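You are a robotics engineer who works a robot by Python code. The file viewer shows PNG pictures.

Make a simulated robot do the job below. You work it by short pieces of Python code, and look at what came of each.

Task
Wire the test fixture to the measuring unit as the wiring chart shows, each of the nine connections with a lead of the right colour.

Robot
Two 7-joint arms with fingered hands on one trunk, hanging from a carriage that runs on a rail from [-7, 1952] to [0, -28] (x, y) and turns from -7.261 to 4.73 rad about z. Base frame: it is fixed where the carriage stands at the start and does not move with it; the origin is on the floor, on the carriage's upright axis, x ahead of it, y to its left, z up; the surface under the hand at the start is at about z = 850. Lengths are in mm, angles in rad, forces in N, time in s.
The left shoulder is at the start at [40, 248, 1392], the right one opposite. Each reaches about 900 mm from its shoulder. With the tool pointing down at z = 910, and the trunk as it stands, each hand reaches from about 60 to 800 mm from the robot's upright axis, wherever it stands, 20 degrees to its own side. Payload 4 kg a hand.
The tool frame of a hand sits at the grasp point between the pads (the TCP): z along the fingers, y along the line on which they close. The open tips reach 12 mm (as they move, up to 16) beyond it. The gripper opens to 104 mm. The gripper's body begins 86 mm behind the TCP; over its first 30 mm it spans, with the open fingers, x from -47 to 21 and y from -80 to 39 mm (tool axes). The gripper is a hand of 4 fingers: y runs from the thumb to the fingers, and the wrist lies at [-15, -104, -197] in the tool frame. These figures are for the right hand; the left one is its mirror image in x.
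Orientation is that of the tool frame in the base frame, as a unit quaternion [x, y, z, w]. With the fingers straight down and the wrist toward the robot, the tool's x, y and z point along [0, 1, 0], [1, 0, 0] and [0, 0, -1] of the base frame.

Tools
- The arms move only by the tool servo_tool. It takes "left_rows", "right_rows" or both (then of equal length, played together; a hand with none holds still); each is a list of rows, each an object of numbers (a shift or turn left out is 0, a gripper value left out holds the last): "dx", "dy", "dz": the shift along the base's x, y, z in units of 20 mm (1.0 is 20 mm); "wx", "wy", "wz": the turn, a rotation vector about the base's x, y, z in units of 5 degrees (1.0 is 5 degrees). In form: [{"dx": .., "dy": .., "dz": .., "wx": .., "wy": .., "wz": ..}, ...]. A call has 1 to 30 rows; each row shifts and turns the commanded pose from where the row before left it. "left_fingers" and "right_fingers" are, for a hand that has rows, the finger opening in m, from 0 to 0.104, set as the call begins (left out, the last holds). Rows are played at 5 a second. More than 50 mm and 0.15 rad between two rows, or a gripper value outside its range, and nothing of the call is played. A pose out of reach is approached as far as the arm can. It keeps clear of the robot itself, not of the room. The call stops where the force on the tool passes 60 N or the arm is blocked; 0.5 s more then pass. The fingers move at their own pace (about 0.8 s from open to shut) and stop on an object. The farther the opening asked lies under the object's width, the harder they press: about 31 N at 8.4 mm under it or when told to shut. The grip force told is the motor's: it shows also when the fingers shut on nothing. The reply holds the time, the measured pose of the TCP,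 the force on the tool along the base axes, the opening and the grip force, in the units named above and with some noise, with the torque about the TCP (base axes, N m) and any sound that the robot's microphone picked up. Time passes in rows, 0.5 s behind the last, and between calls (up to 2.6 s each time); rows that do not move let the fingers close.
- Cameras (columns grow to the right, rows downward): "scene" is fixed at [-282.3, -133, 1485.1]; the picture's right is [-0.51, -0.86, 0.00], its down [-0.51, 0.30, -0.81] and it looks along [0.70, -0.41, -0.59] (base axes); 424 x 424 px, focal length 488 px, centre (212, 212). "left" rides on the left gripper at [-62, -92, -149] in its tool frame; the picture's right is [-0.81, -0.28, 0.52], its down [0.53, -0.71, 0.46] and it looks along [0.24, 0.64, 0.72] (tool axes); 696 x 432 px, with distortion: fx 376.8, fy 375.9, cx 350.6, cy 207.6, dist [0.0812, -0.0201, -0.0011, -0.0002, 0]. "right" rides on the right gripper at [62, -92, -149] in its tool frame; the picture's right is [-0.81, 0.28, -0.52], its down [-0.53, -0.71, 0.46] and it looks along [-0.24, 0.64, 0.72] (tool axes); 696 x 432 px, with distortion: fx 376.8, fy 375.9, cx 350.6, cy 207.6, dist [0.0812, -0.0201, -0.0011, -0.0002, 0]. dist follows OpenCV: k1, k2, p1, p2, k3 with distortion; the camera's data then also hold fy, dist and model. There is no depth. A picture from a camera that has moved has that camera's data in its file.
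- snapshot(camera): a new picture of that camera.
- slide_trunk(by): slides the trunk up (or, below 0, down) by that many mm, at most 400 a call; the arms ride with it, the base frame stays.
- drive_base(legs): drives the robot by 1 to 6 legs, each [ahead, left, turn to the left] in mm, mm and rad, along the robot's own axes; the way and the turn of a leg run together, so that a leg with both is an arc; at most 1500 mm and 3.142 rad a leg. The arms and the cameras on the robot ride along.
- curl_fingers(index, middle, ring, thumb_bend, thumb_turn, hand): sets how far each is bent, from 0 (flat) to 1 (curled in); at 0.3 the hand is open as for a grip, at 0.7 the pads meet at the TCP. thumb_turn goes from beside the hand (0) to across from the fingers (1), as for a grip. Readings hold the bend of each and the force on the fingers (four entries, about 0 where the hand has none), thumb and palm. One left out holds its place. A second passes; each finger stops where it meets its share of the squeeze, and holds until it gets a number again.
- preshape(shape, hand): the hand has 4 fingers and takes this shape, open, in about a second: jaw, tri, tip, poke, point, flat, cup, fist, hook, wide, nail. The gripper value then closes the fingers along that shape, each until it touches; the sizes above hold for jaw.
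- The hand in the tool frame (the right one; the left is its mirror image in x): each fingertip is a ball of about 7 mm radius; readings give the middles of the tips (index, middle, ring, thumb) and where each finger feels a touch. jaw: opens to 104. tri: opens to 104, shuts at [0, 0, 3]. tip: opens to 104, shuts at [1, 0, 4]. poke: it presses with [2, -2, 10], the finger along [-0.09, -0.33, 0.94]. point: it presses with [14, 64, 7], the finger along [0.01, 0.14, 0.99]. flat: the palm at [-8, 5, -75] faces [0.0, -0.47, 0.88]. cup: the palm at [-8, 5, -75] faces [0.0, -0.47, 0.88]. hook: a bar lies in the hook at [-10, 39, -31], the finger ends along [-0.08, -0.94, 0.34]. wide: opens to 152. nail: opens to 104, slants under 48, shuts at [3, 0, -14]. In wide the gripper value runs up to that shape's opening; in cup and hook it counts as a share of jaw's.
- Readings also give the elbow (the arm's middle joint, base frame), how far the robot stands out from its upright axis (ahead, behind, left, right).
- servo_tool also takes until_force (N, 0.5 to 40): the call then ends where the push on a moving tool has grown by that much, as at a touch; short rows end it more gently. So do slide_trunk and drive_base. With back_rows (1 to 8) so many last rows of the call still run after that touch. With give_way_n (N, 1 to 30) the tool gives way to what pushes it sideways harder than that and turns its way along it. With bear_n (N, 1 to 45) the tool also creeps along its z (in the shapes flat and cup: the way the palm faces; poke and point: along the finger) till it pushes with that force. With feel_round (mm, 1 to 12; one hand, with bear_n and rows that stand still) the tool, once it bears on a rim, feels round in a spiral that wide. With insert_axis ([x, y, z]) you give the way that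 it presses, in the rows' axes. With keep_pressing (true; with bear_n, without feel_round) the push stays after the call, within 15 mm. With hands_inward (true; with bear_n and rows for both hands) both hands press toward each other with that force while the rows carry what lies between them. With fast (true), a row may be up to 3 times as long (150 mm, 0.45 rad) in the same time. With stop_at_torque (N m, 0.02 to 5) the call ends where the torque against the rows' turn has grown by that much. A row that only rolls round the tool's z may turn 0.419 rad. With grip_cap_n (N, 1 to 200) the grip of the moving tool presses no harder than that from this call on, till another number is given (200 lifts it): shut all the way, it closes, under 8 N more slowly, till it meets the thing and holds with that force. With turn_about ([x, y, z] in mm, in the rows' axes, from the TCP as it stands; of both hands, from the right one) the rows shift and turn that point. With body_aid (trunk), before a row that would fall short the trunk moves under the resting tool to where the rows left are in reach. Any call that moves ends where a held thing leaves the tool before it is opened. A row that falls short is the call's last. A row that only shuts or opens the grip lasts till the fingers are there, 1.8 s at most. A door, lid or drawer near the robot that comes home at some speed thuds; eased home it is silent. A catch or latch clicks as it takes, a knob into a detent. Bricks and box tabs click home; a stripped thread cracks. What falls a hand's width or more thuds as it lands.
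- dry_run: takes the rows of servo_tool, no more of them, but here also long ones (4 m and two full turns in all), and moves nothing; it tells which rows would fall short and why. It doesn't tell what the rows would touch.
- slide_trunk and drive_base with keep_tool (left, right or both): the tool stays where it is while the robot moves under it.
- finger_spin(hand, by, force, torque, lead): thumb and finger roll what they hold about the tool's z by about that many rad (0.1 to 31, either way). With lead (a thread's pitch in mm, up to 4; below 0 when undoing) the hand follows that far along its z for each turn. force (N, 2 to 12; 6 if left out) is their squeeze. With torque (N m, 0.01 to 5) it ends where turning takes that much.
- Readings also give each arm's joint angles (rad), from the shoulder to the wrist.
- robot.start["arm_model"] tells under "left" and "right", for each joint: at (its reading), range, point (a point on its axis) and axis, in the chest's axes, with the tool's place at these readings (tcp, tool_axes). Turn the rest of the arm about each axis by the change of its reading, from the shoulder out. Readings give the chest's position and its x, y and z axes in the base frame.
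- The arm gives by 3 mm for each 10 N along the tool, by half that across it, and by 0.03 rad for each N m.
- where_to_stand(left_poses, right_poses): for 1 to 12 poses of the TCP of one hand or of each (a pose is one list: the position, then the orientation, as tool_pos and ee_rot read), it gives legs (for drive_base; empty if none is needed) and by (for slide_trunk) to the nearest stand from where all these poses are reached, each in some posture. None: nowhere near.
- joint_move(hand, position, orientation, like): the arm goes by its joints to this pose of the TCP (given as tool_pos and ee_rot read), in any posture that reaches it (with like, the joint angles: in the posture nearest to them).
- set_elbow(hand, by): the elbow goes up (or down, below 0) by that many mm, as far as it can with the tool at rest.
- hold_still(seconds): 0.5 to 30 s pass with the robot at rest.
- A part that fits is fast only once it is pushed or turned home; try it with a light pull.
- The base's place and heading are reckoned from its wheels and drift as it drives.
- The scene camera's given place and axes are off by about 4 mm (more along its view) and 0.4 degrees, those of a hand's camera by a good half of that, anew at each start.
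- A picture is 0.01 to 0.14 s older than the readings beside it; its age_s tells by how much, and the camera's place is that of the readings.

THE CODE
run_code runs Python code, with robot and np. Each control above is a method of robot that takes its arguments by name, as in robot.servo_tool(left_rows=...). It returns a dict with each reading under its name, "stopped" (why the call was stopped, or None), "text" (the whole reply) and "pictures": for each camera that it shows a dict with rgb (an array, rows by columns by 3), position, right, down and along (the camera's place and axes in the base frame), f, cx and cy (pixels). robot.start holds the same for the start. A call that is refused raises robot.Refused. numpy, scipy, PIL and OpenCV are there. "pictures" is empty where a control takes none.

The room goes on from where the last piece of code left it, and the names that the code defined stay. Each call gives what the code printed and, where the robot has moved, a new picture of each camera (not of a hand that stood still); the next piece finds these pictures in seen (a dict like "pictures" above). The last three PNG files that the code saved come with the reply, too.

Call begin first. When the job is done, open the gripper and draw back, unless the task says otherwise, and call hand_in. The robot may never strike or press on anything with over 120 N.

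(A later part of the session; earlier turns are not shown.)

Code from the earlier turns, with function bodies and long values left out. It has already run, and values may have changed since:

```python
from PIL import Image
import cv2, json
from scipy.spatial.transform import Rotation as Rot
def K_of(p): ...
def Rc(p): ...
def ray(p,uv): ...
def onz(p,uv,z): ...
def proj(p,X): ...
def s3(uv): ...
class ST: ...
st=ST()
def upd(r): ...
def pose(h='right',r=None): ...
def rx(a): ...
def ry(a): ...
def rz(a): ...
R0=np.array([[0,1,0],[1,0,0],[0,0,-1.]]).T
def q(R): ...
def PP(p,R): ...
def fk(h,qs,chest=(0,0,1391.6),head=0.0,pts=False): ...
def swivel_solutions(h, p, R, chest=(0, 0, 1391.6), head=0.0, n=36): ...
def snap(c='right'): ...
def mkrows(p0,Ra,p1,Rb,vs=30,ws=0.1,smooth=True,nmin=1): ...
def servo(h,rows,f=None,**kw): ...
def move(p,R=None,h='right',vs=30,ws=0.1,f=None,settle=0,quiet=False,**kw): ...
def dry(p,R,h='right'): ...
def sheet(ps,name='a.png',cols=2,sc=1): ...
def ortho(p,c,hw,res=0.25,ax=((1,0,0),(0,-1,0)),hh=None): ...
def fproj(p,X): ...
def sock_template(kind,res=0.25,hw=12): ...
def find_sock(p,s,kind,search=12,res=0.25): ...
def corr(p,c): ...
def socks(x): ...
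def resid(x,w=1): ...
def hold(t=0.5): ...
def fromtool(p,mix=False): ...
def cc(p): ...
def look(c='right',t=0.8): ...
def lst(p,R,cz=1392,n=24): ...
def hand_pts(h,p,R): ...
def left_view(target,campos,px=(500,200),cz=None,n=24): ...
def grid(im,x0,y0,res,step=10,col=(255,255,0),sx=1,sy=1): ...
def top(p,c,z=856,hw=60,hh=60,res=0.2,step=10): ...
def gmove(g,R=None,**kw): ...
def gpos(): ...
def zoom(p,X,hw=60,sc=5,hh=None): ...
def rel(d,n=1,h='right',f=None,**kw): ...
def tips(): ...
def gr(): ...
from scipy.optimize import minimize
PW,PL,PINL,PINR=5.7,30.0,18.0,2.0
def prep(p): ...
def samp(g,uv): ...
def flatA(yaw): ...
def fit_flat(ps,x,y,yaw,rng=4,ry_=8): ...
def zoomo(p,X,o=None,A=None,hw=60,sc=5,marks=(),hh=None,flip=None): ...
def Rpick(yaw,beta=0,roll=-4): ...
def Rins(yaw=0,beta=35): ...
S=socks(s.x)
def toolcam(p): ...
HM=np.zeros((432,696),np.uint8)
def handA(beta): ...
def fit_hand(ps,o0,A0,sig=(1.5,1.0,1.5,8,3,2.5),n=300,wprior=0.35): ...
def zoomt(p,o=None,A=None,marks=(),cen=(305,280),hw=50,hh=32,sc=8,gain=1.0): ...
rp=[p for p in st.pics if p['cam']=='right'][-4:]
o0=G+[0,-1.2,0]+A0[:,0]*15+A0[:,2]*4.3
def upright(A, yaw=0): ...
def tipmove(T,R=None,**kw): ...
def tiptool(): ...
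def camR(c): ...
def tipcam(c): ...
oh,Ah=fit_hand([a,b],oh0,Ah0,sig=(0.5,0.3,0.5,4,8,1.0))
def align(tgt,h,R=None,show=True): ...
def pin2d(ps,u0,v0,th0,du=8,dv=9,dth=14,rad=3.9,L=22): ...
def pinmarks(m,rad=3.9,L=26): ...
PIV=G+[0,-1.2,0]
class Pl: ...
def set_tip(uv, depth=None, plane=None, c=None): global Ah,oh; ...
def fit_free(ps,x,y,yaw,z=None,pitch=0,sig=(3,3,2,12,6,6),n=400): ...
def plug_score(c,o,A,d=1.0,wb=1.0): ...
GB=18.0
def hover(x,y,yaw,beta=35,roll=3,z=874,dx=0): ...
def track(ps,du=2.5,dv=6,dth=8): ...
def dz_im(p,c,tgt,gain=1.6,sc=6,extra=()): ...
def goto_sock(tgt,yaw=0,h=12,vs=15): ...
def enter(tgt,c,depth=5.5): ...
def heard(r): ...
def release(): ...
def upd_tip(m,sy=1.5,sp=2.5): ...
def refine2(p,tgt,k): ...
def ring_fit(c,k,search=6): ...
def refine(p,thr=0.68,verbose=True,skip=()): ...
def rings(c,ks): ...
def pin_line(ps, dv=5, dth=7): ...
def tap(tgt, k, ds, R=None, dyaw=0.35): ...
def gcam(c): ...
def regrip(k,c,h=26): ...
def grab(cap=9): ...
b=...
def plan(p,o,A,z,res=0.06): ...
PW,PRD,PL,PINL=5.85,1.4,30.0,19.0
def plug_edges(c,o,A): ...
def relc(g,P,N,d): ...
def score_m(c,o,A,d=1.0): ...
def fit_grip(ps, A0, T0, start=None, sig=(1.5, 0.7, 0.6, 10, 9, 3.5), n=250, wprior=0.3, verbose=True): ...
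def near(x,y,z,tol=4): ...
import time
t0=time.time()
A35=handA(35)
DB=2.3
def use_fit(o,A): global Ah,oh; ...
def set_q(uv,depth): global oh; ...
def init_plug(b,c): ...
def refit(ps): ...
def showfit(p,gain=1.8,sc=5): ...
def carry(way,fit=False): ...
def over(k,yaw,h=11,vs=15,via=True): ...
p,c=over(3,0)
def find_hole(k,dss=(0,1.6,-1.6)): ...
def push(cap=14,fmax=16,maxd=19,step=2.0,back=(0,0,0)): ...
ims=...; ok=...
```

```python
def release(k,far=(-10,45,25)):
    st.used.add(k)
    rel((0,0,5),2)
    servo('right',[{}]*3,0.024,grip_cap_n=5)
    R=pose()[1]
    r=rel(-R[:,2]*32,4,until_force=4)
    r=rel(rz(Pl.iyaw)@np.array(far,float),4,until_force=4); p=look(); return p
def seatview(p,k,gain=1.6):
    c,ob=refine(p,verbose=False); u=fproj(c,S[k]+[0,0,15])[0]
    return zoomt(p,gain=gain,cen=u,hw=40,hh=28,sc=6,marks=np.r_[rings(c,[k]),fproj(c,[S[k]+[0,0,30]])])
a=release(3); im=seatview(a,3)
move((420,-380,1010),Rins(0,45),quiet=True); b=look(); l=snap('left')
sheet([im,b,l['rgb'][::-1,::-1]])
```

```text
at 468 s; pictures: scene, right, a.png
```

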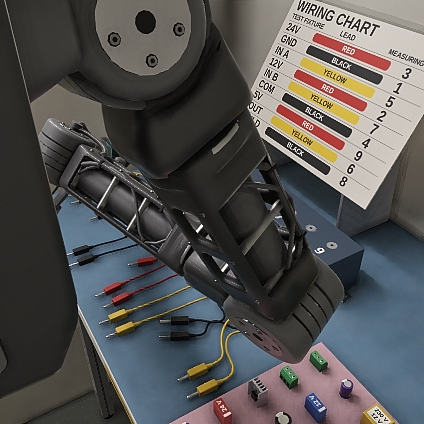

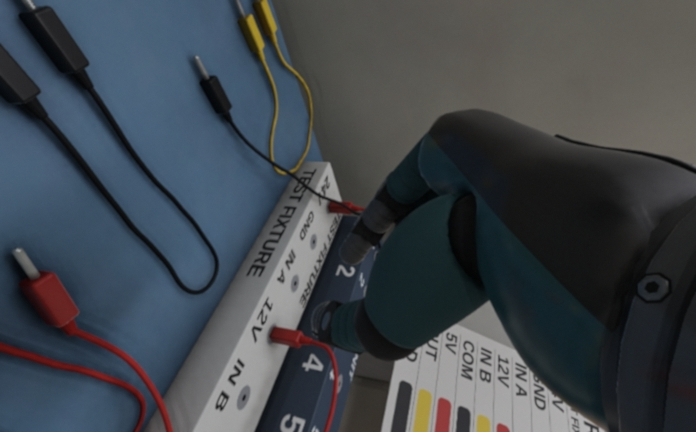

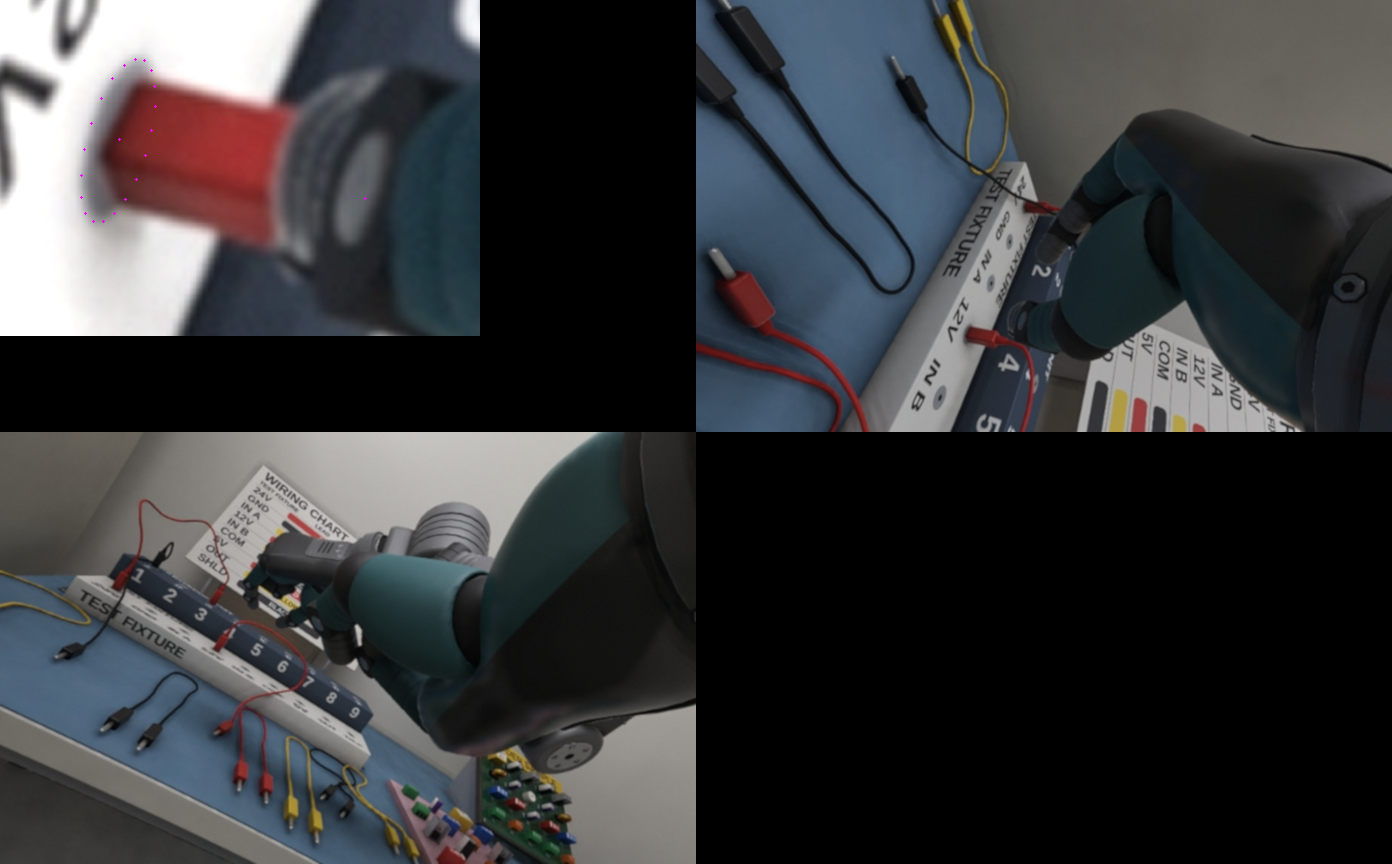

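```python
print(st.r['right_elbow'])
gmove((365,-410,945),Rpick(-10,10,0),f=0.019); a=look()
v,o,A,sc=fit_flat([a],385,-378,-20,rng=10,ry_=18); print(v,sc)
sheet([top(a,(390,-390),hw=70,hh=60,res=0.25),zoomo(a,o,o,A,hw=50,hh=48)])
```

```text
[-5.7, -382.3, 1096.7]
right at [ 363.6 -410.5  949.7] err [-1.24  0.39  1.31] 0.51 deg F [-0.3, 0.0, 0.2] q [-0.57  0.4   0.42  2.13  0.67 -1.02  0.1 ] el [-94.8, -388.1, 1129.8]
[ 383.11 -374.04  -16.71] 31.945400258719374
at 472 s; pictures: scene, right, a.png
```

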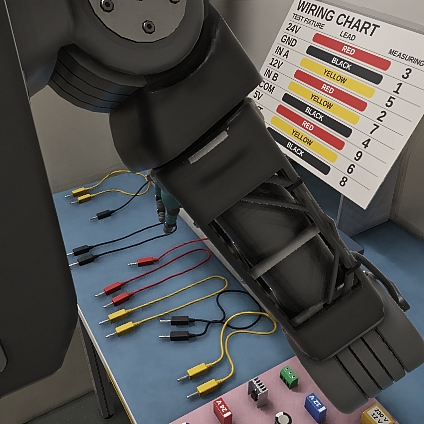

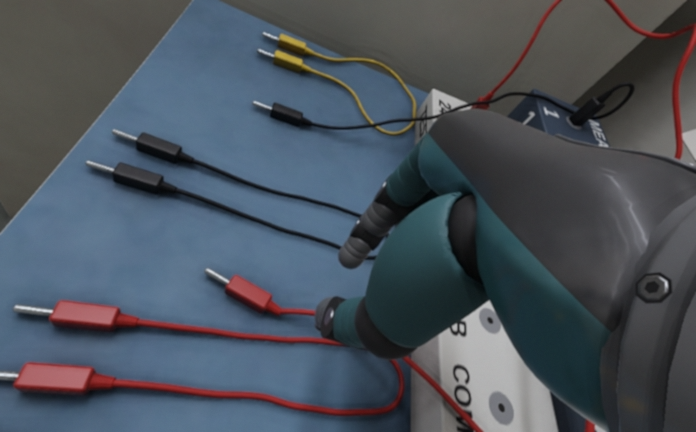

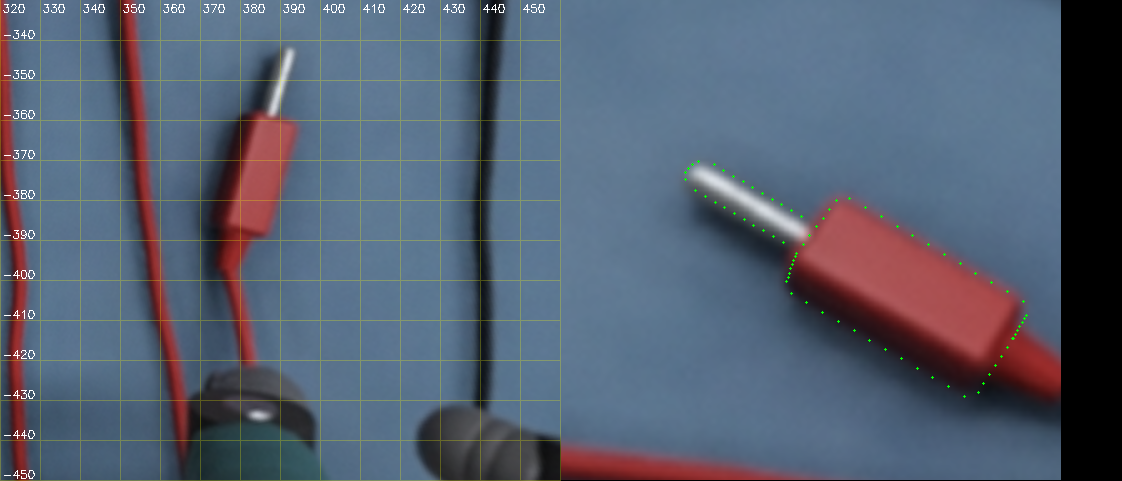

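```python
def grab(cap=9):
    d=Pl.d; g=gpos()
    gmove((g[0]+d[0],g[1]+d[1],g[2]-4),Rpick(Pl.v[2],Pl.beta,Pl.roll),vs=3,ws=0.03,quiet=True); g1=gpos()
    r=rel((0,0,861.5-gpos()[2]),3,until_force=4)
    r=servo('right',[{}]*8,bear_n=4,insert_axis=[0,0,-1]); gr(); print('down',gpos(),'drift',(gpos()-g-d)[:2])
    a=snap()
    r=servo('right',[{}]*8,0.0,grip_cap_n=5,bear_n=4,insert_axis=[0,0,-1]); print('shut',gpos(),r['right_finger forces'])
    b=snap(); Pl.Rg=pose()[1]; Pl.zg=gpos()[2]
    r=rel((0,0,12),4); r=servo('right',[{}]*5,0.0,grip_cap_n=cap); gr()
    c=snap()
    return a,b,c
def pick(x,y,yaw,dx=0.8,beta=40):
    p,o,A=hover(x,y,yaw,beta=beta,dx=dx); ims=[zoomo(p,o,o,A,hw=40,hh=28,sc=5)]
    if abs(Pl.v[2]-yaw)<6 and np.hypot(*Pl.d[:2])<4.5:
        a,b,c=grab(); init_plug(b,c)
        return st.r['right_finger forces'][0]>3,ims+[zoomt(a,cen=(320,282),hw=50,hh=35,sc=4),showfit(c,1.2)]
    return False,ims
ok,ims=pick(383,-374,-16.7,dx=1)
if ok:
    p=carry([((400,-385,910),rz(-12)@rx(10)@R0),((450,-410,960),rz(-3)@rx(-25)@R0),((530,-460,1000),Rins(8,40))]); ims.append(showfit(p))
    l=snap('left'); Image.fromarray(l['rgb'][::-1,::-1]).save('b.png')
sheet(ims,cols=4)
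```

```text
plug [ 382.87 -373.14  -15.98] score 25.9 shift [  0.13   1.03 -18.54] gpos [ 381.78 -377.59  873.41] gcam [ 382.87 -377.33  874.04]
open 18.3 grip 0.0 [5.0, 0.1, 0.1, 0.0, 0.2, 0.1] tips [ 0.1 16.5  4.4] [ -9.2  -4.  -47.2] [  0.  -17.9   2.7] [[-5.2, 17.1, 11.4], None, None, None] F [0.17, -0.09, 3.13]
down [ 384.69 -377.47  859.63] drift [ 2.77 -0.91]
shut [ 385.47 -377.97  859.02] [8.5, 0.0, 0.0, 0.1, 6.2, 0.1]
open 5.4 grip 4.0 [5.3, 0.0, 0.1, 0.0, 5.3, 0.1] tips [1.  7.9 5. ] [ -8.9  -3.7 -55. ] [ -0.1 -15.2   3. ] [[0.6, 2.2, 5.1], None, None, [-0.3, -9.7, 3.2]] F [0.0, 0.01, -0.06]
fit [-30.  -30.  -28.5 -26.7] [ 2.09 -1.21  0.15 -0.8  -0.79 -3.21] depth 205.6 [272.91 281.33] beta 41.0 yaw -3.3
pinch 20.1 from the front
fit [-23.7 -22.7 -22.9 -22.7] [ 0.5  -0.88  0.51 -4.37 -7.46 -1.38] depth 209.9 [276.82 283.92] beta 47.7 yaw -1.4
open 5.4 grip 3.8 [5.2, 0.1, 0.1, 0.1, 5.1, 0.0] tips [1.  7.9 5. ] [ -8.9  -3.7 -55. ] [ -0.9 -14.6   3.1] [[0.6, 3.7, 5.8], None, None, [0.4, -8.2, 2.6]] F [0.06, 0.16, -0.07]
fit [-25.2 -24.3 -25.3 -24.7] [-0.12 -0.92  0.78 -0.32 -2.92 -2.54] depth 207.4 [275.01 282.37] beta 43.2 yaw -2.6
at 492 s; pictures: scene, right, b.png, a.png
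```

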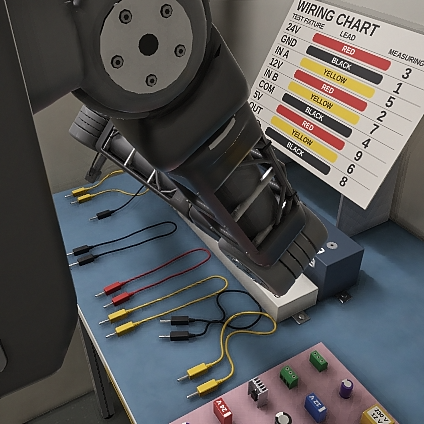

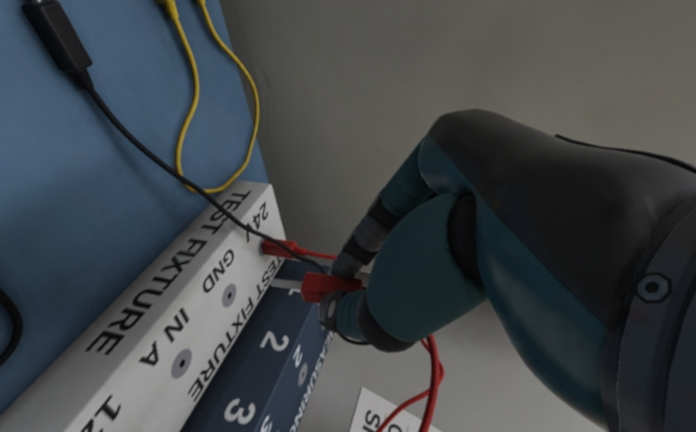

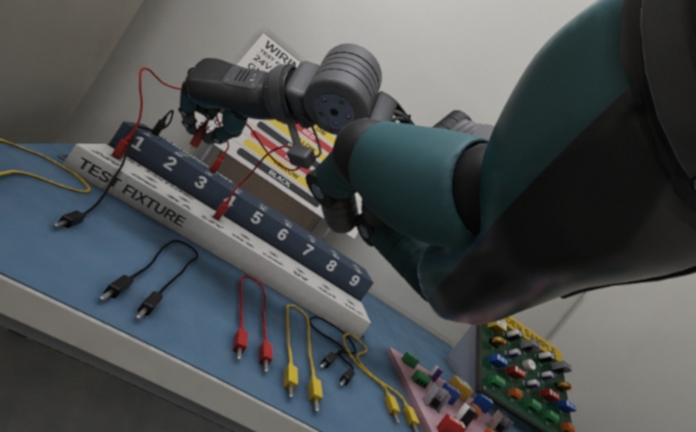

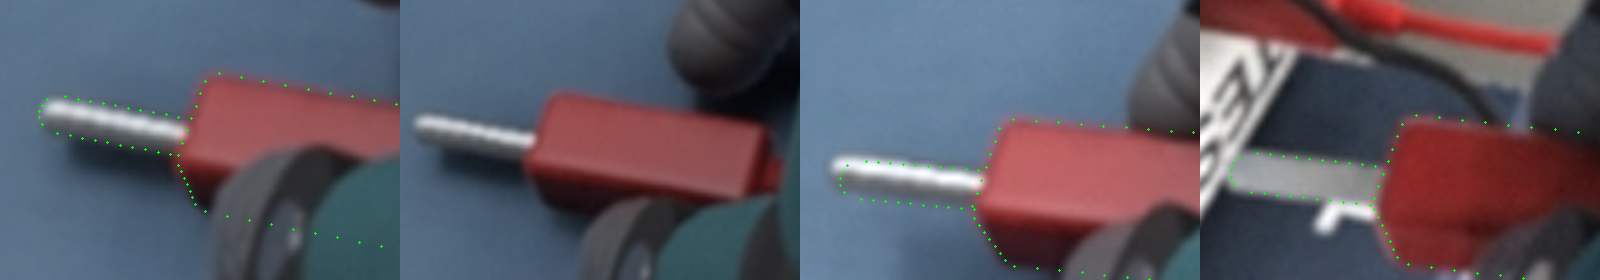

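```python
def read_piv(n=5):
    ys=[]
    for i in range(n):
        r=servo('right',[{}]); T=np.array(r['right_fingertips']); t=r.get('right_touch')
        y=(T[0,1]+T[3,1])/2
        if t and t[0] is not None and t[3] is not None: y=0.4*y+0.6*(t[0][1]+t[3][1])/2
        ys.append(y)
    return np.mean(ys)
y=read_piv(); print(y)
Pl.T0=Pl.T0+[0,y-0.6-PIV[1],0]; PIV=np.array([0.3,y-0.6,3.5])
refit([p])
r=tipmove((550,-560,965),upright(Ah,8),vs=12,until_force=3,quiet=True)
p,c=over(10,8,vs=10); l=snap('left')
sheet([showfit(p,sc=8),l['rgb'][::-1,::-1]])
```

```text
-3.2060000000000004
fit [-26.9 -26.9 -26.7 -27. ] [-1.03  0.34  0.09  0.33 -1.55 -1.19] depth 205.6 [275.   281.62] beta 41.8 yaw -1.3
open 4.8 grip 4.3 [5.2, 0.1, 0.0, 0.1, 5.3, 0.0] tips [1.  7.9 5. ] [ -8.9  -3.7 -55. ] [ -1.  -13.8   2.8] [[0.5, 4.0, 4.8], None, None, [0.4, -7.4, 2.8]] F [-0.17, -0.04, -0.32]
socks [1, 10] [1. 1.] x [-0.09 -0.68 -1.78  0.93 -0.77 -0.03] res [0.09 0.09]
fit [-33.  -32.6 -32.1 -32.5] [-0.73  0.39  0.18 -2.04 -5.97 -0.78] depth 207.9 [277.02 284.22] beta 46.2 yaw -0.8
tip-target [ 0.27 -2.07 11.09] tilt 4.0
at 504 s; pictures: scene, right, a.png
```

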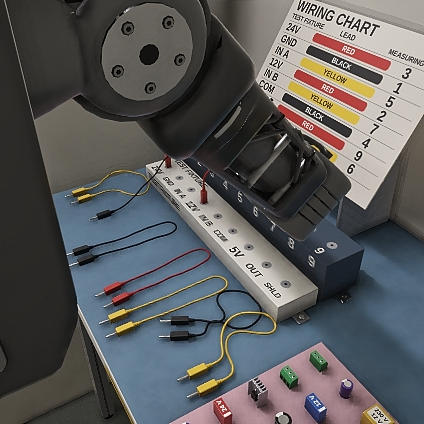

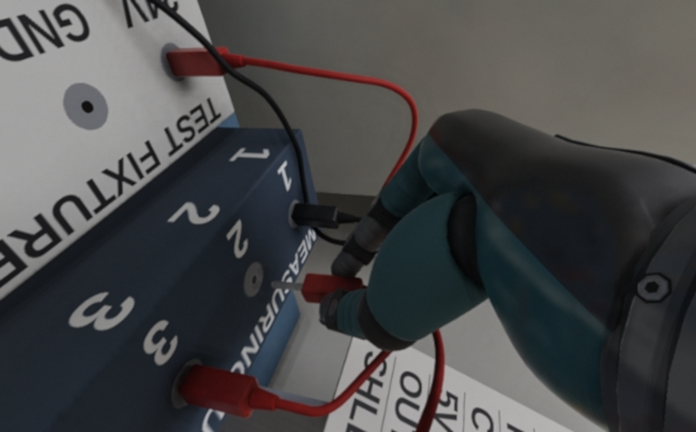

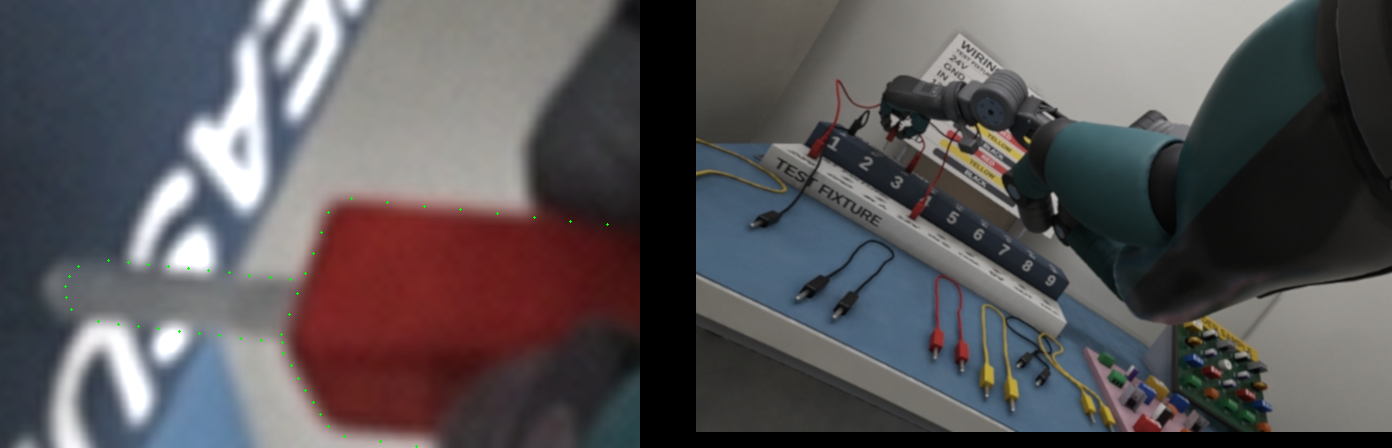

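```python
Pl.T0=Pl.T0+Pl.A0[:,0]*1.0; PINL=20.0
refit([p]); im0=showfit(p,sc=6)
r=tipmove(S[10]+[0,0,9],upright(Ah,8),vs=4,ws=0.03,quiet=True); p=look(t=1.2); refit([p]); im1=showfit(p,sc=6)
ok,ims=find_hole(10)
sheet([im0,im1]+ims,cols=3)
```

```text
fit [-33.5 -33.5 -33.4 -33.4] [-0.93  0.4   0.09 -2.92 -4.92 -1.46] depth 207.6 [274.72 283.92] beta 45.2 yaw -1.5
fit [-29.6 -28.8 -28.8 -29.5] [-0.49  0.49  0.08 -4.64 -5.26  0.66] depth 208.6 [275.32 281.75] beta 45.5 yaw 0.6
   e along -0.6 side 1.5 z 9.1 pin [275.21 282.54   3.48] 16 [1, 10]
   e along -0.3 side -0.8 z 2.8 pin [275.16 283.34   6.98] 15 [1, 10]
   e along 0.9 side 1.1 z 2.7 pin [275.31 282.15  12.48] 14 [1, 10]
   e along -0.2 side 0.5 z 2.6 pin [275.22 282.54  10.98] 15 [1, 10]
STOPPED: stopped in row 9 (right hand): the force on the tool changed by as much as was asked; the commanded pose now lies on the row's line, as far along as the tool got
 tap ds 0.0 -> along 0.8 side -0.4 z -1.3 [0.11, -0.04, 1.55]
   e along -2.2 side -2.2 z 3.1 pin [274.65 285.48   5.48] 18 [1, 10]
   e along -0.5 side 0.5 z 3.0 pin [274.67 285.28   8.48] 16 [1, 10]
 tap ds 1.6 -> along 2.0 side -0.6 z -3.9 [0.04, 0.42, 0.11]
at 519 s; pictures: scene, right, a.png
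```

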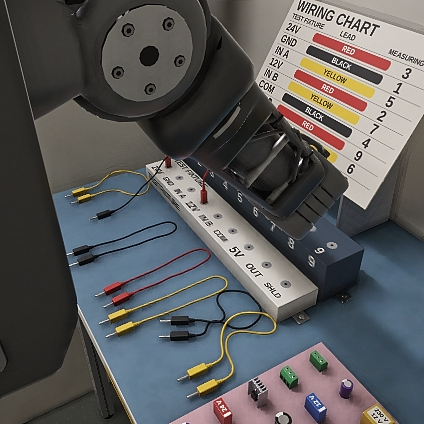

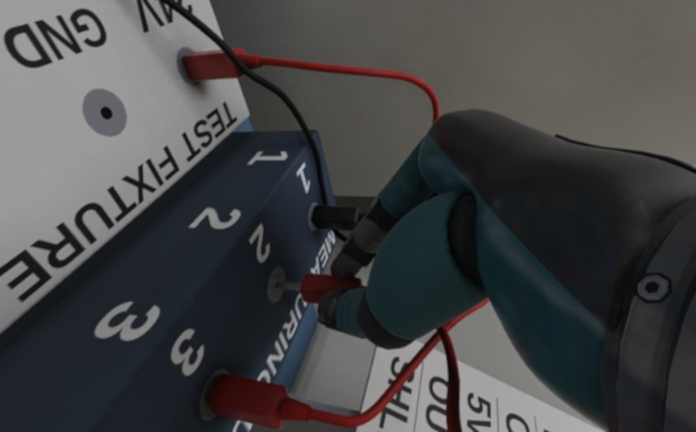

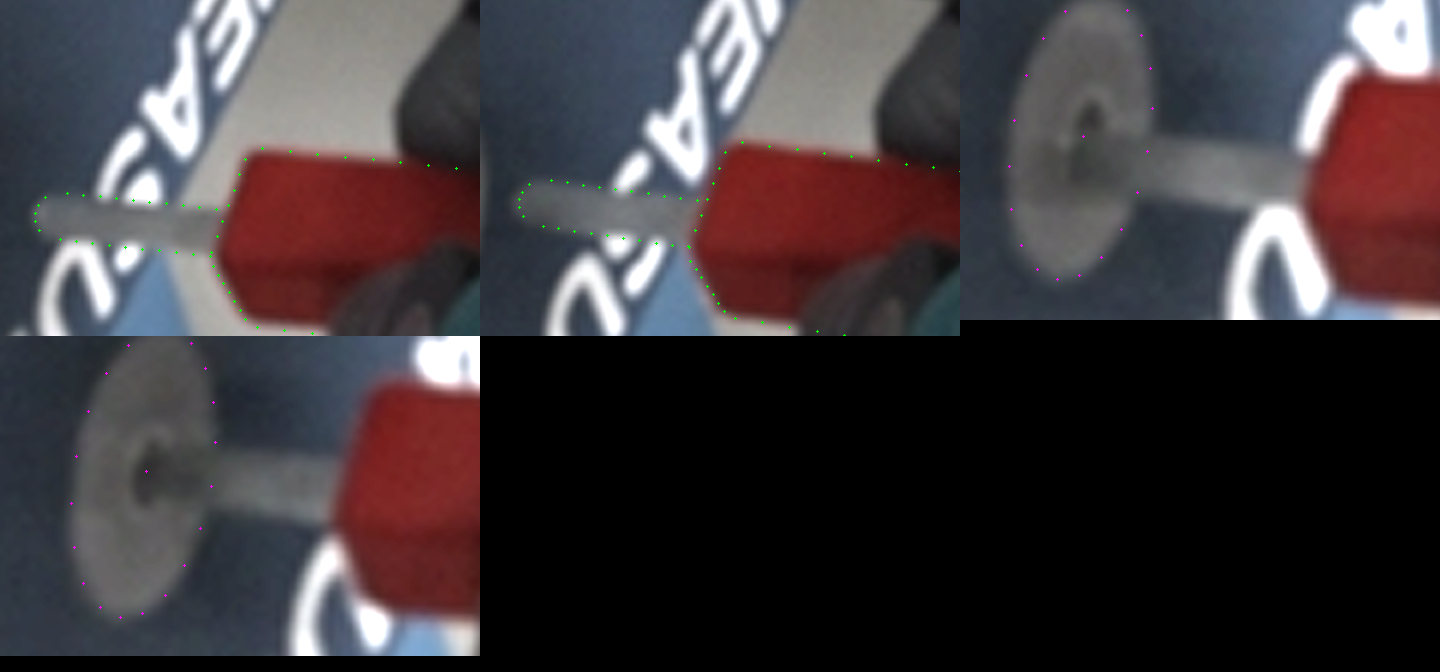

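```python
ok,ims=push(maxd=21); sheet(ims,cols=5)
```

```text
push False 1:2.9 2:4.3 2:6.4 3:8.3 4:11.0 5:12.6 4:14.4 6:16.3
open 2.6 grip 13.5 [14.2, 0.0, 0.1, 0.0, 18.3, 0.1] tips [0.3 8.  5.2] [ -7.8  -2.  -58.5] [ -2.6 -12.9   2.3] [[0.9, 2.9, 5.1], None, None, [-0.7, -7.4, 3.6]] F [-1.44, 1.03, 16.29]
at 528 s; pictures: scene, right, a.png
```

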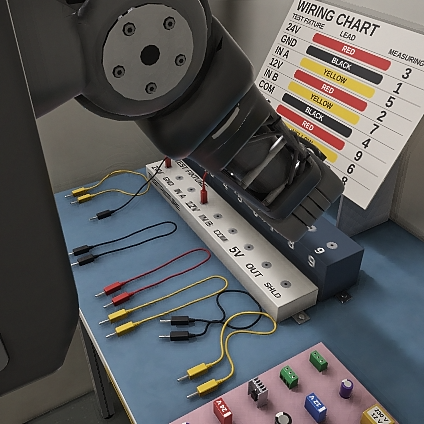

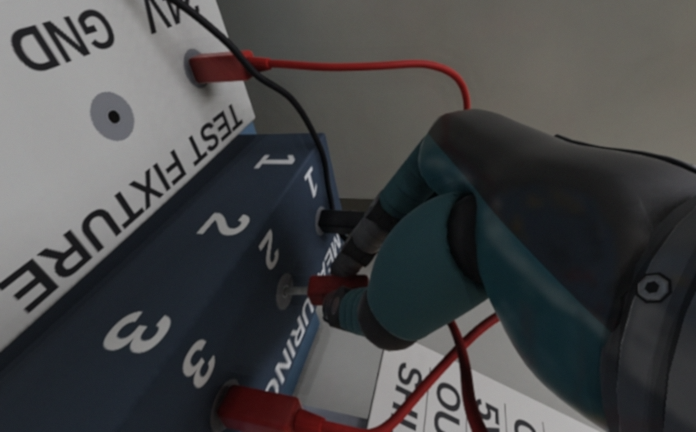

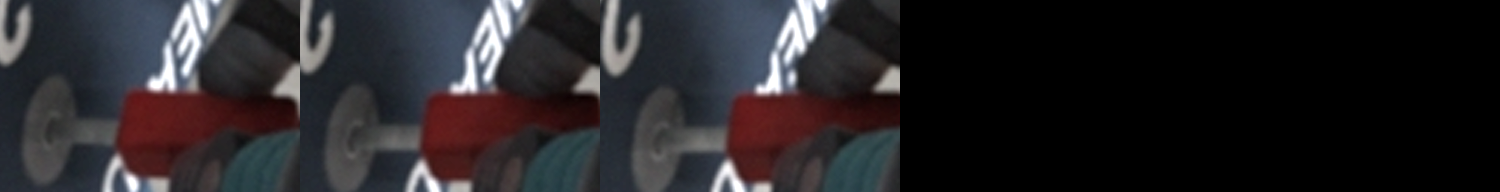

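```python
r=rel((0,0,7),4); r=servo('right',[{}]*4,0.0,grip_cap_n=9); gr()
def lean(k):
    p=look(t=0.8); c,ob=refine(p,verbose=False)
    o,A,x=fit_grip([p],Pl.A0,Pl.T0,start=Pl.x,sig=(3,0.7,0.6,10,9,4.5)); pc,R=camR(c); a=R@A[:,0]
    vv=fproj(c,[S[k],S[k]+[0,0,20]]); e=vv[1]-vv[0]; uv=fproj(toolcam(p),[o+A[:,0]*10,o]); e2=uv[1]-uv[0]
    rh=ray(c,[vv[0]])[0]; rh[2]=0; rh/=np.linalg.norm(rh); lat=np.array([-rh[1],rh[0],0])
    g=pc+R@PIV-S[k]; Pl.rh=rh; Pl.lat=lat
    print('vertical in picture %.1f plug %.1f'%(np.degrees(np.arctan2(e[1],e[0])),np.degrees(np.arctan2(e2[1],e2[0]))),'top leans along %.1f side %.1f deg'%(np.degrees(-a@rh),np.degrees(-a@lat)),'pinch along %.1f side %.1f z %.1f'%(g@rh,g@lat,g[2]),st.r['right_mean force'])
    return zoomt(p,o,A,gain=2,sc=7,cen=(305,285),hw=45,hh=30,marks=fproj(c,[S[k]+[0,0,z] for z in range(0,46,3)])),a
im,a_=lean(10); sheet([im],cols=1)
```

```text
open 3.5 grip 4.2 [6.4, 0.1, 0.0, 0.1, 6.7, 0.0] tips [2.3 8.1 6.2] [ -7.8  -2.  -58.5] [  2.2 -14.5   2.6] [[2.4, 2.8, 4.6], None, None, [2.2, -9.0, 3.5]] F [-1.22, -0.51, 1.93]
fit [-13.4 -13.8 -14.  -13.2] [-0.93  0.56 -0.14 -3.87 -9.23  0.13] depth 209.9 [277.89 284.83] beta 49.5 yaw 0.1
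vertical in picture 6.4 plug 5.3 top leans along -4.8 side 0.9 deg pinch along -2.0 side 1.3 z 24.8 [-0.01, -0.59, -0.21]
at 532 s; pictures: scene, right, a.png
```

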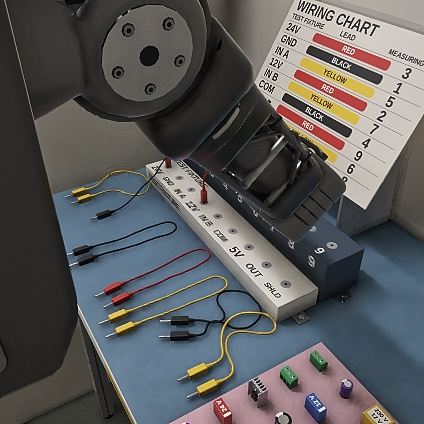

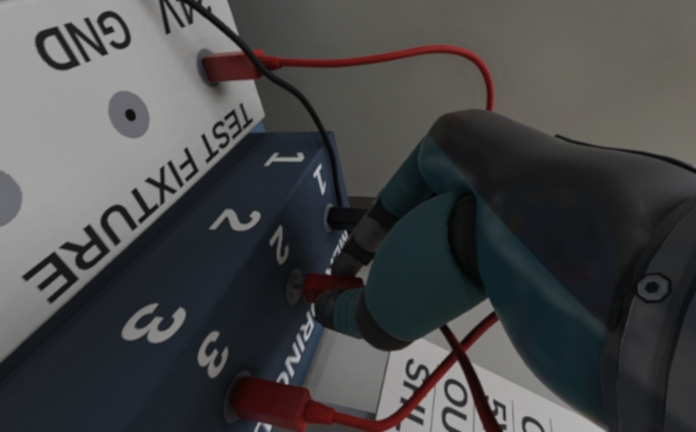

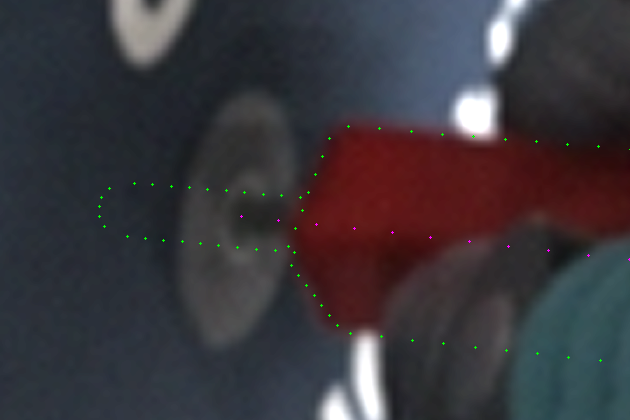

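```python
r=servo('right',[dict(dz=-0.05)]*2+[{}],0.0,grip_cap_n=14)
ok,ims=push(maxd=13); sheet(ims,cols=5)
```

```text
push True 0:5.2 1:7.0 2:7.6 2:9.7 3:12.4 8:9.9 11:7.9['heard: snap'] seat 8.5 seat 11.7
open 2.9 grip 14.1 [13.9, 0.0, 0.1, 0.0, 16.0, 0.1] tips [1.2 5.7 4.7] [ -7.6  -1.9 -57.7] [ -1.3 -15.    2.4] [[1.6, 1.7, 4.2], None, None, [-0.8, -9.4, 3.1]] F [-1.81, 0.43, 11.65]
at 543 s; pictures: scene, right, a.png
```

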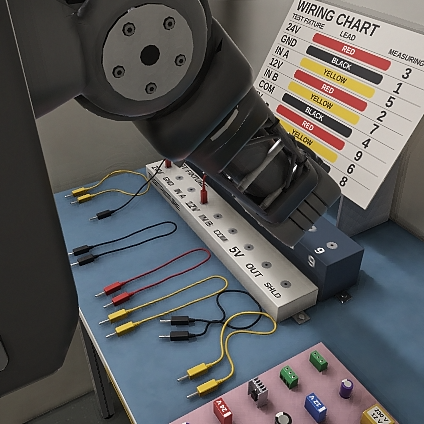

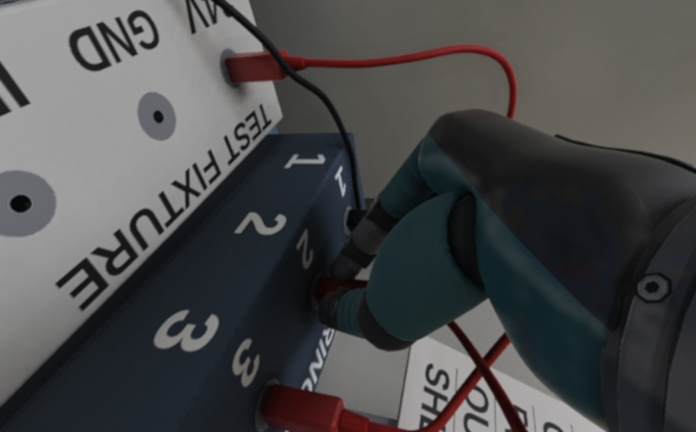

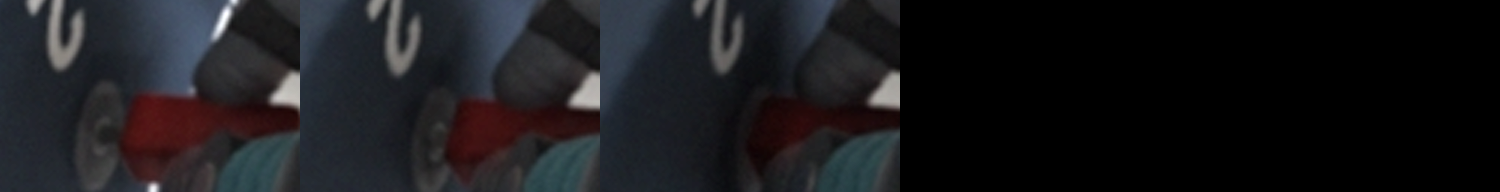

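```python
PIV=np.array([0.3,-1.0,3.5])
a=release(10,far=(0,60,15)); im=seatview(a,10); gr()
r=rel((0,110,5),8,until_force=2.5); b=look(); l=snap('left'); gr()
sheet([im,a,b,l['rgb'][::-1,::-1]])
```

```text
open 22.5 grip 0.1 [0.0, 0.1, 0.1, 0.1, 0.0, 0.0] tips [-0.3 19.   4. ] [ -8.7  -3.8 -48.2] [  0.  -19.4   3.5] None F [0.36, 0.02, -0.04]
open 22.5 grip 0.0 [0.1, 0.1, 0.0, 0.0, 0.0, 0.0] tips [-0.3 19.   4. ] [ -8.7  -3.8 -48.2] [  0.  -19.4   3.5] None F [-0.1, -0.05, -0.02]
at 558 s; pictures: scene, right, a.png
```

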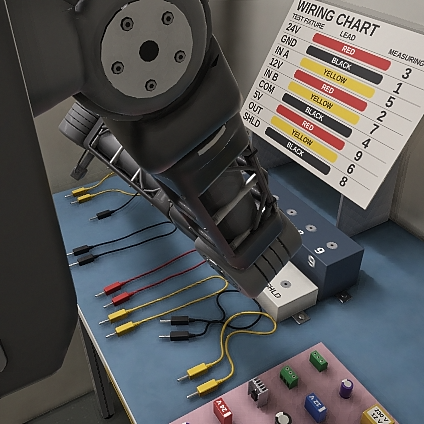

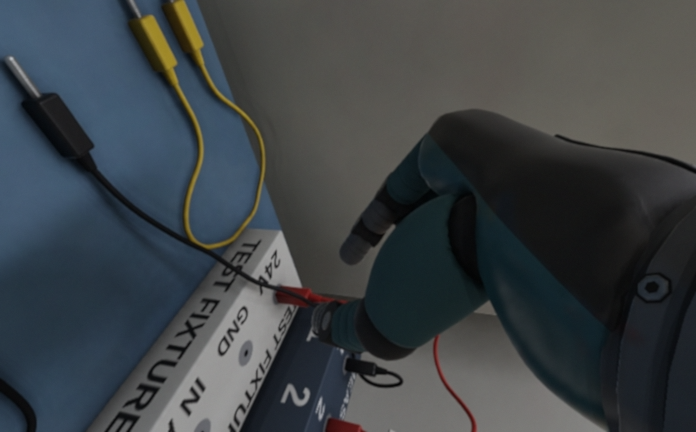

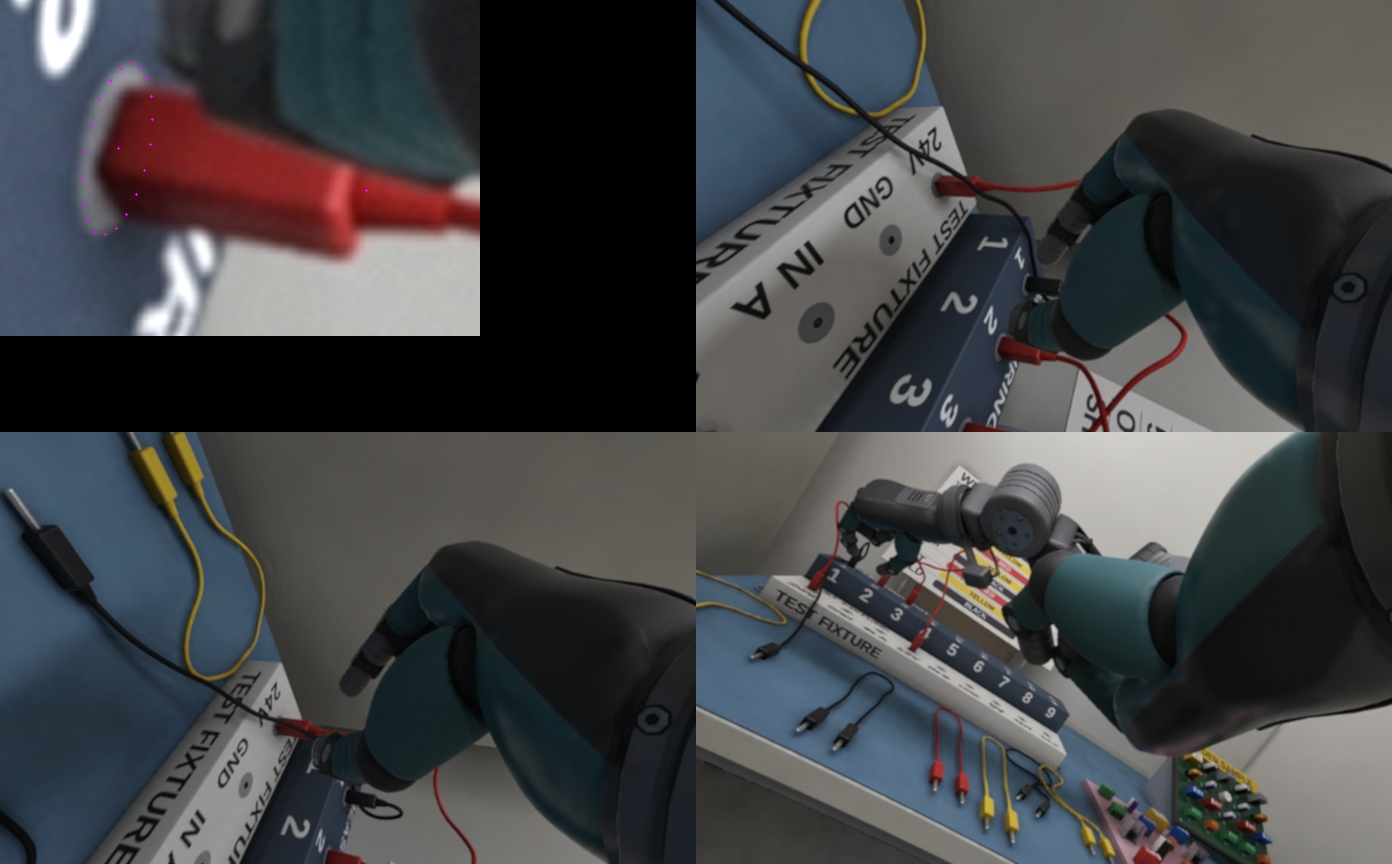

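```python
gmove((555,-375,930),Rpick(0,10,0),f=0.019); a=look(); l=snap('left')
v,o,A,sc=fit_flat([a],570,-358,0,rng=8,ry_=12); print(v,sc)
sheet([top(a,(570,-360),hw=60,hh=50,res=0.25),zoomo(a,o,o,A,hw=50,hh=40),zoomo(l,o,hw=25,hh=20,sc=10)],cols=3)
```

```text
right at [ 555.9 -375.6  931.5] err [ 0.9   0.3  -1.89] 0.70 deg F [0.9, 0.3, -0.3] q [ 0.11  0.39  0.12  1.57  0.6  -1.1  -0.08] el [102.7, -372.2, 1097.8]
[ 567.37 -359.5     1.18] 28.632662319927704
at 561 s; pictures: scene, right, a.png
```

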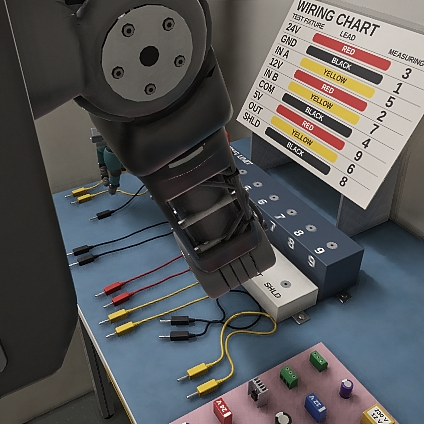

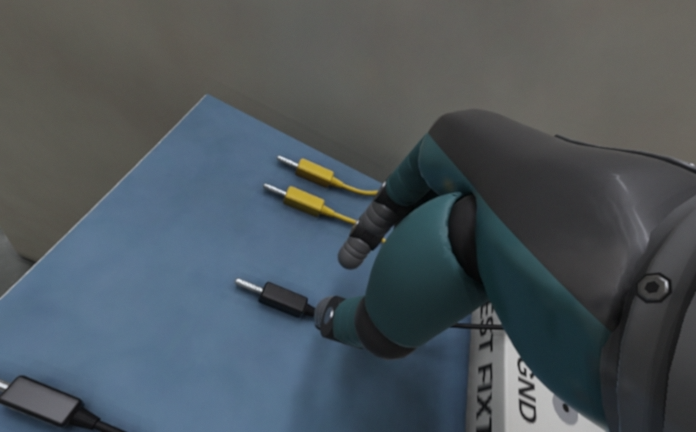

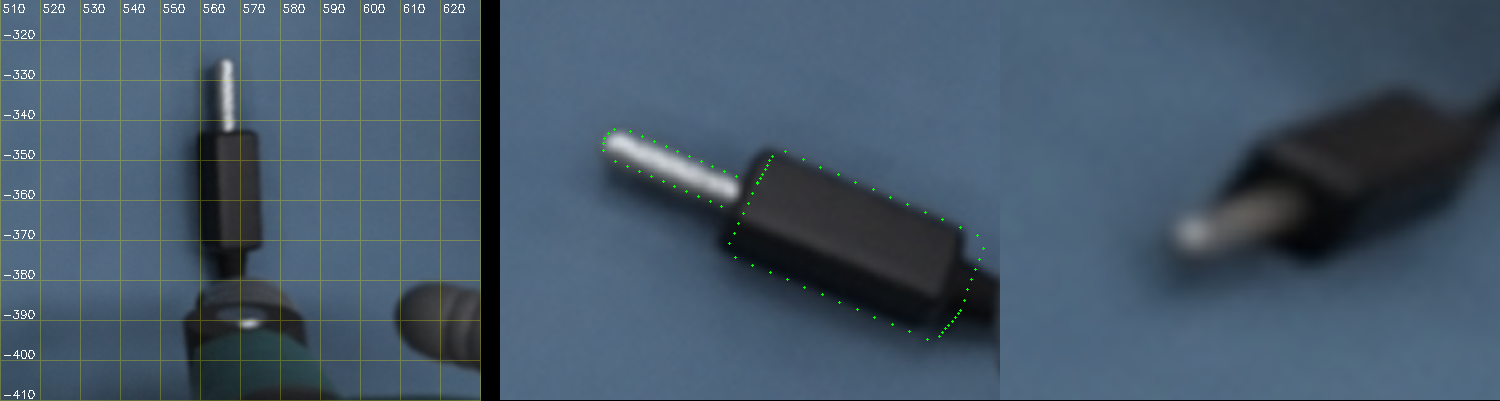

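```python
GB=17.3
def init_plug(b,c):
    global PIV
    PIV=np.array([0.3,read_piv(4)-0.6,3.5])
    A=Pl.Rg.T@flatA(Pl.v[2]); a=A[:,0]; y=np.array([0,1.,0]); y=y-a*(a@y); y/=np.linalg.norm(y); Pl.A0=np.array([a,y,np.cross(a,y)]).T
    up=Pl.Rg.T@[0,0,1]; Tn=PIV+a*(GB+1+PINL-PINR)-up*3.7
    o,A,x=fit_grip([b],Pl.A0,Tn,sig=(3,1,0.4,4,0.8,2)); Pl.T0=Tn+Pl.A0@[x[0]*3,0,0]; print('pinch %.1f from the front'%(GB+1+x[0]*3),PIV); Pl.d0=203
    o,A,Pl.x=fit_grip([c],Pl.A0,Pl.T0); use_fit(o,A)
ok,ims=pick(567.4,-359.3,1.2,dx=0,beta=37)
if ok:
    p=carry([((565,-375,905),rx(8)@R0),((560,-415,935),rx(-25)@R0),((560,-470,960),Rins(0,37))]); ims.append(showfit(p))
    if st.r['right_finger forces'][0]>3:
        p,c=over(1,0); ims.append(showfit(p))
    l=snap('left'); Image.fromarray(l['rgb'][::-1,::-1]).save('b.png')
sheet(ims,cols=4)
```

```text
right at [ 566.4 -361.   876.3] err [-1.23  2.94 -0.31] 0.35 deg F [-0.5, 0.7, 0.3] q [ 0.28  0.35  0.23  1.05  1.09 -1.11 -0.41] el [151.3, -365.1, 1112.1]
plug [ 566.11 -358.57    2.15] score 19.6 shift [ -0.03  -0.46 -18.49] gpos [ 566.22 -358.65  873.8 ] gcam [ 566.23 -360.4   873.99]
open 17.8 grip 0.0 [6.0, 0.0, 0.1, 0.1, 0.0, 0.0] tips [ 0.1 15.   3.7] [ -8.8  -3.9 -47.6] [  0.7 -18.    2.1] [[-5.1, 16.2, 10.8], None, None, None] F [-0.84, 0.43, 3.73]
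down [ 567.18 -360.17  859.88] drift [ 0.99 -1.06]
shut [ 567.58 -359.88  858.47] [9.2, 0.1, 0.0, 0.0, 5.6, 0.0]
open 7.2 grip 3.8 [4.1, 0.0, 0.1, 0.1, 4.2, 0.0] tips [0.7 9.7 3.7] [ -7.4  -3.6 -55.7] [  0.  -12.7   2.6] [[0.2, 5.0, 4.2], None, None, [0.0, -7.1, 3.1]] F [0.06, 0.02, -0.43]
fit [-27.2 -27.2 -27.2 -27.2] [-0.87 -0.53  0.16 -2.84 -1.08 -4.05] depth 203.2 [274.13 279.93] beta 37.6 yaw -4.0
pinch 17.4 from the front [ 0.3  -1.78  3.5 ]
fit [-27.1 -27.2 -26.7 -26.9] [-0.02  0.13  0.14  1.28 -3.83 -1.64] depth 205.4 [276.8  278.32] beta 40.4 yaw -1.6
open 7.2 grip 3.9 [4.0, 0.1, 0.0, 0.1, 4.1, 0.0] tips [0.7 9.7 3.7] [ -7.4  -3.6 -55.7] [  0.  -12.7   2.6] [[0.8, 5.2, 3.7], None, None, [-0.3, -6.6, 2.7]] F [0.03, 0.14, 0.17]
fit [-27.1 -27.2 -27.1 -27.2] [-0.54 -0.06  0.28 -1.07 -0.97 -2.14] depth 203.8 [276.25 277.45] beta 37.5 yaw -2.1
open 7.2 grip 3.5 [4.2, 0.1, 0.1, 0.1, 4.2, 0.0] tips [0.7 9.7 3.7] [ -7.4  -3.6 -55.7] [  0.  -12.7   2.6] [[1.4, 5.2, 3.4], None, None, [-0.4, -7.9, 3.6]] F [-0.05, -0.22, -0.09]
socks [1, 2] [1. 1.] x [-0.69 -0.1  -0.51  0.08 -1.1   0.26] res [0.05 0.04]
fit [-28.4 -28.4 -28.4 -28.3] [-0.58 -0.19  0.34  2.51 -1.38 -2.66] depth 203.8 [276.19 278.53] beta 37.9 yaw -2.6
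tip-target [ 0.07  1.25 12.58] tilt 0.6
at 589 s; pictures: scene, right, b.png, a.png
```

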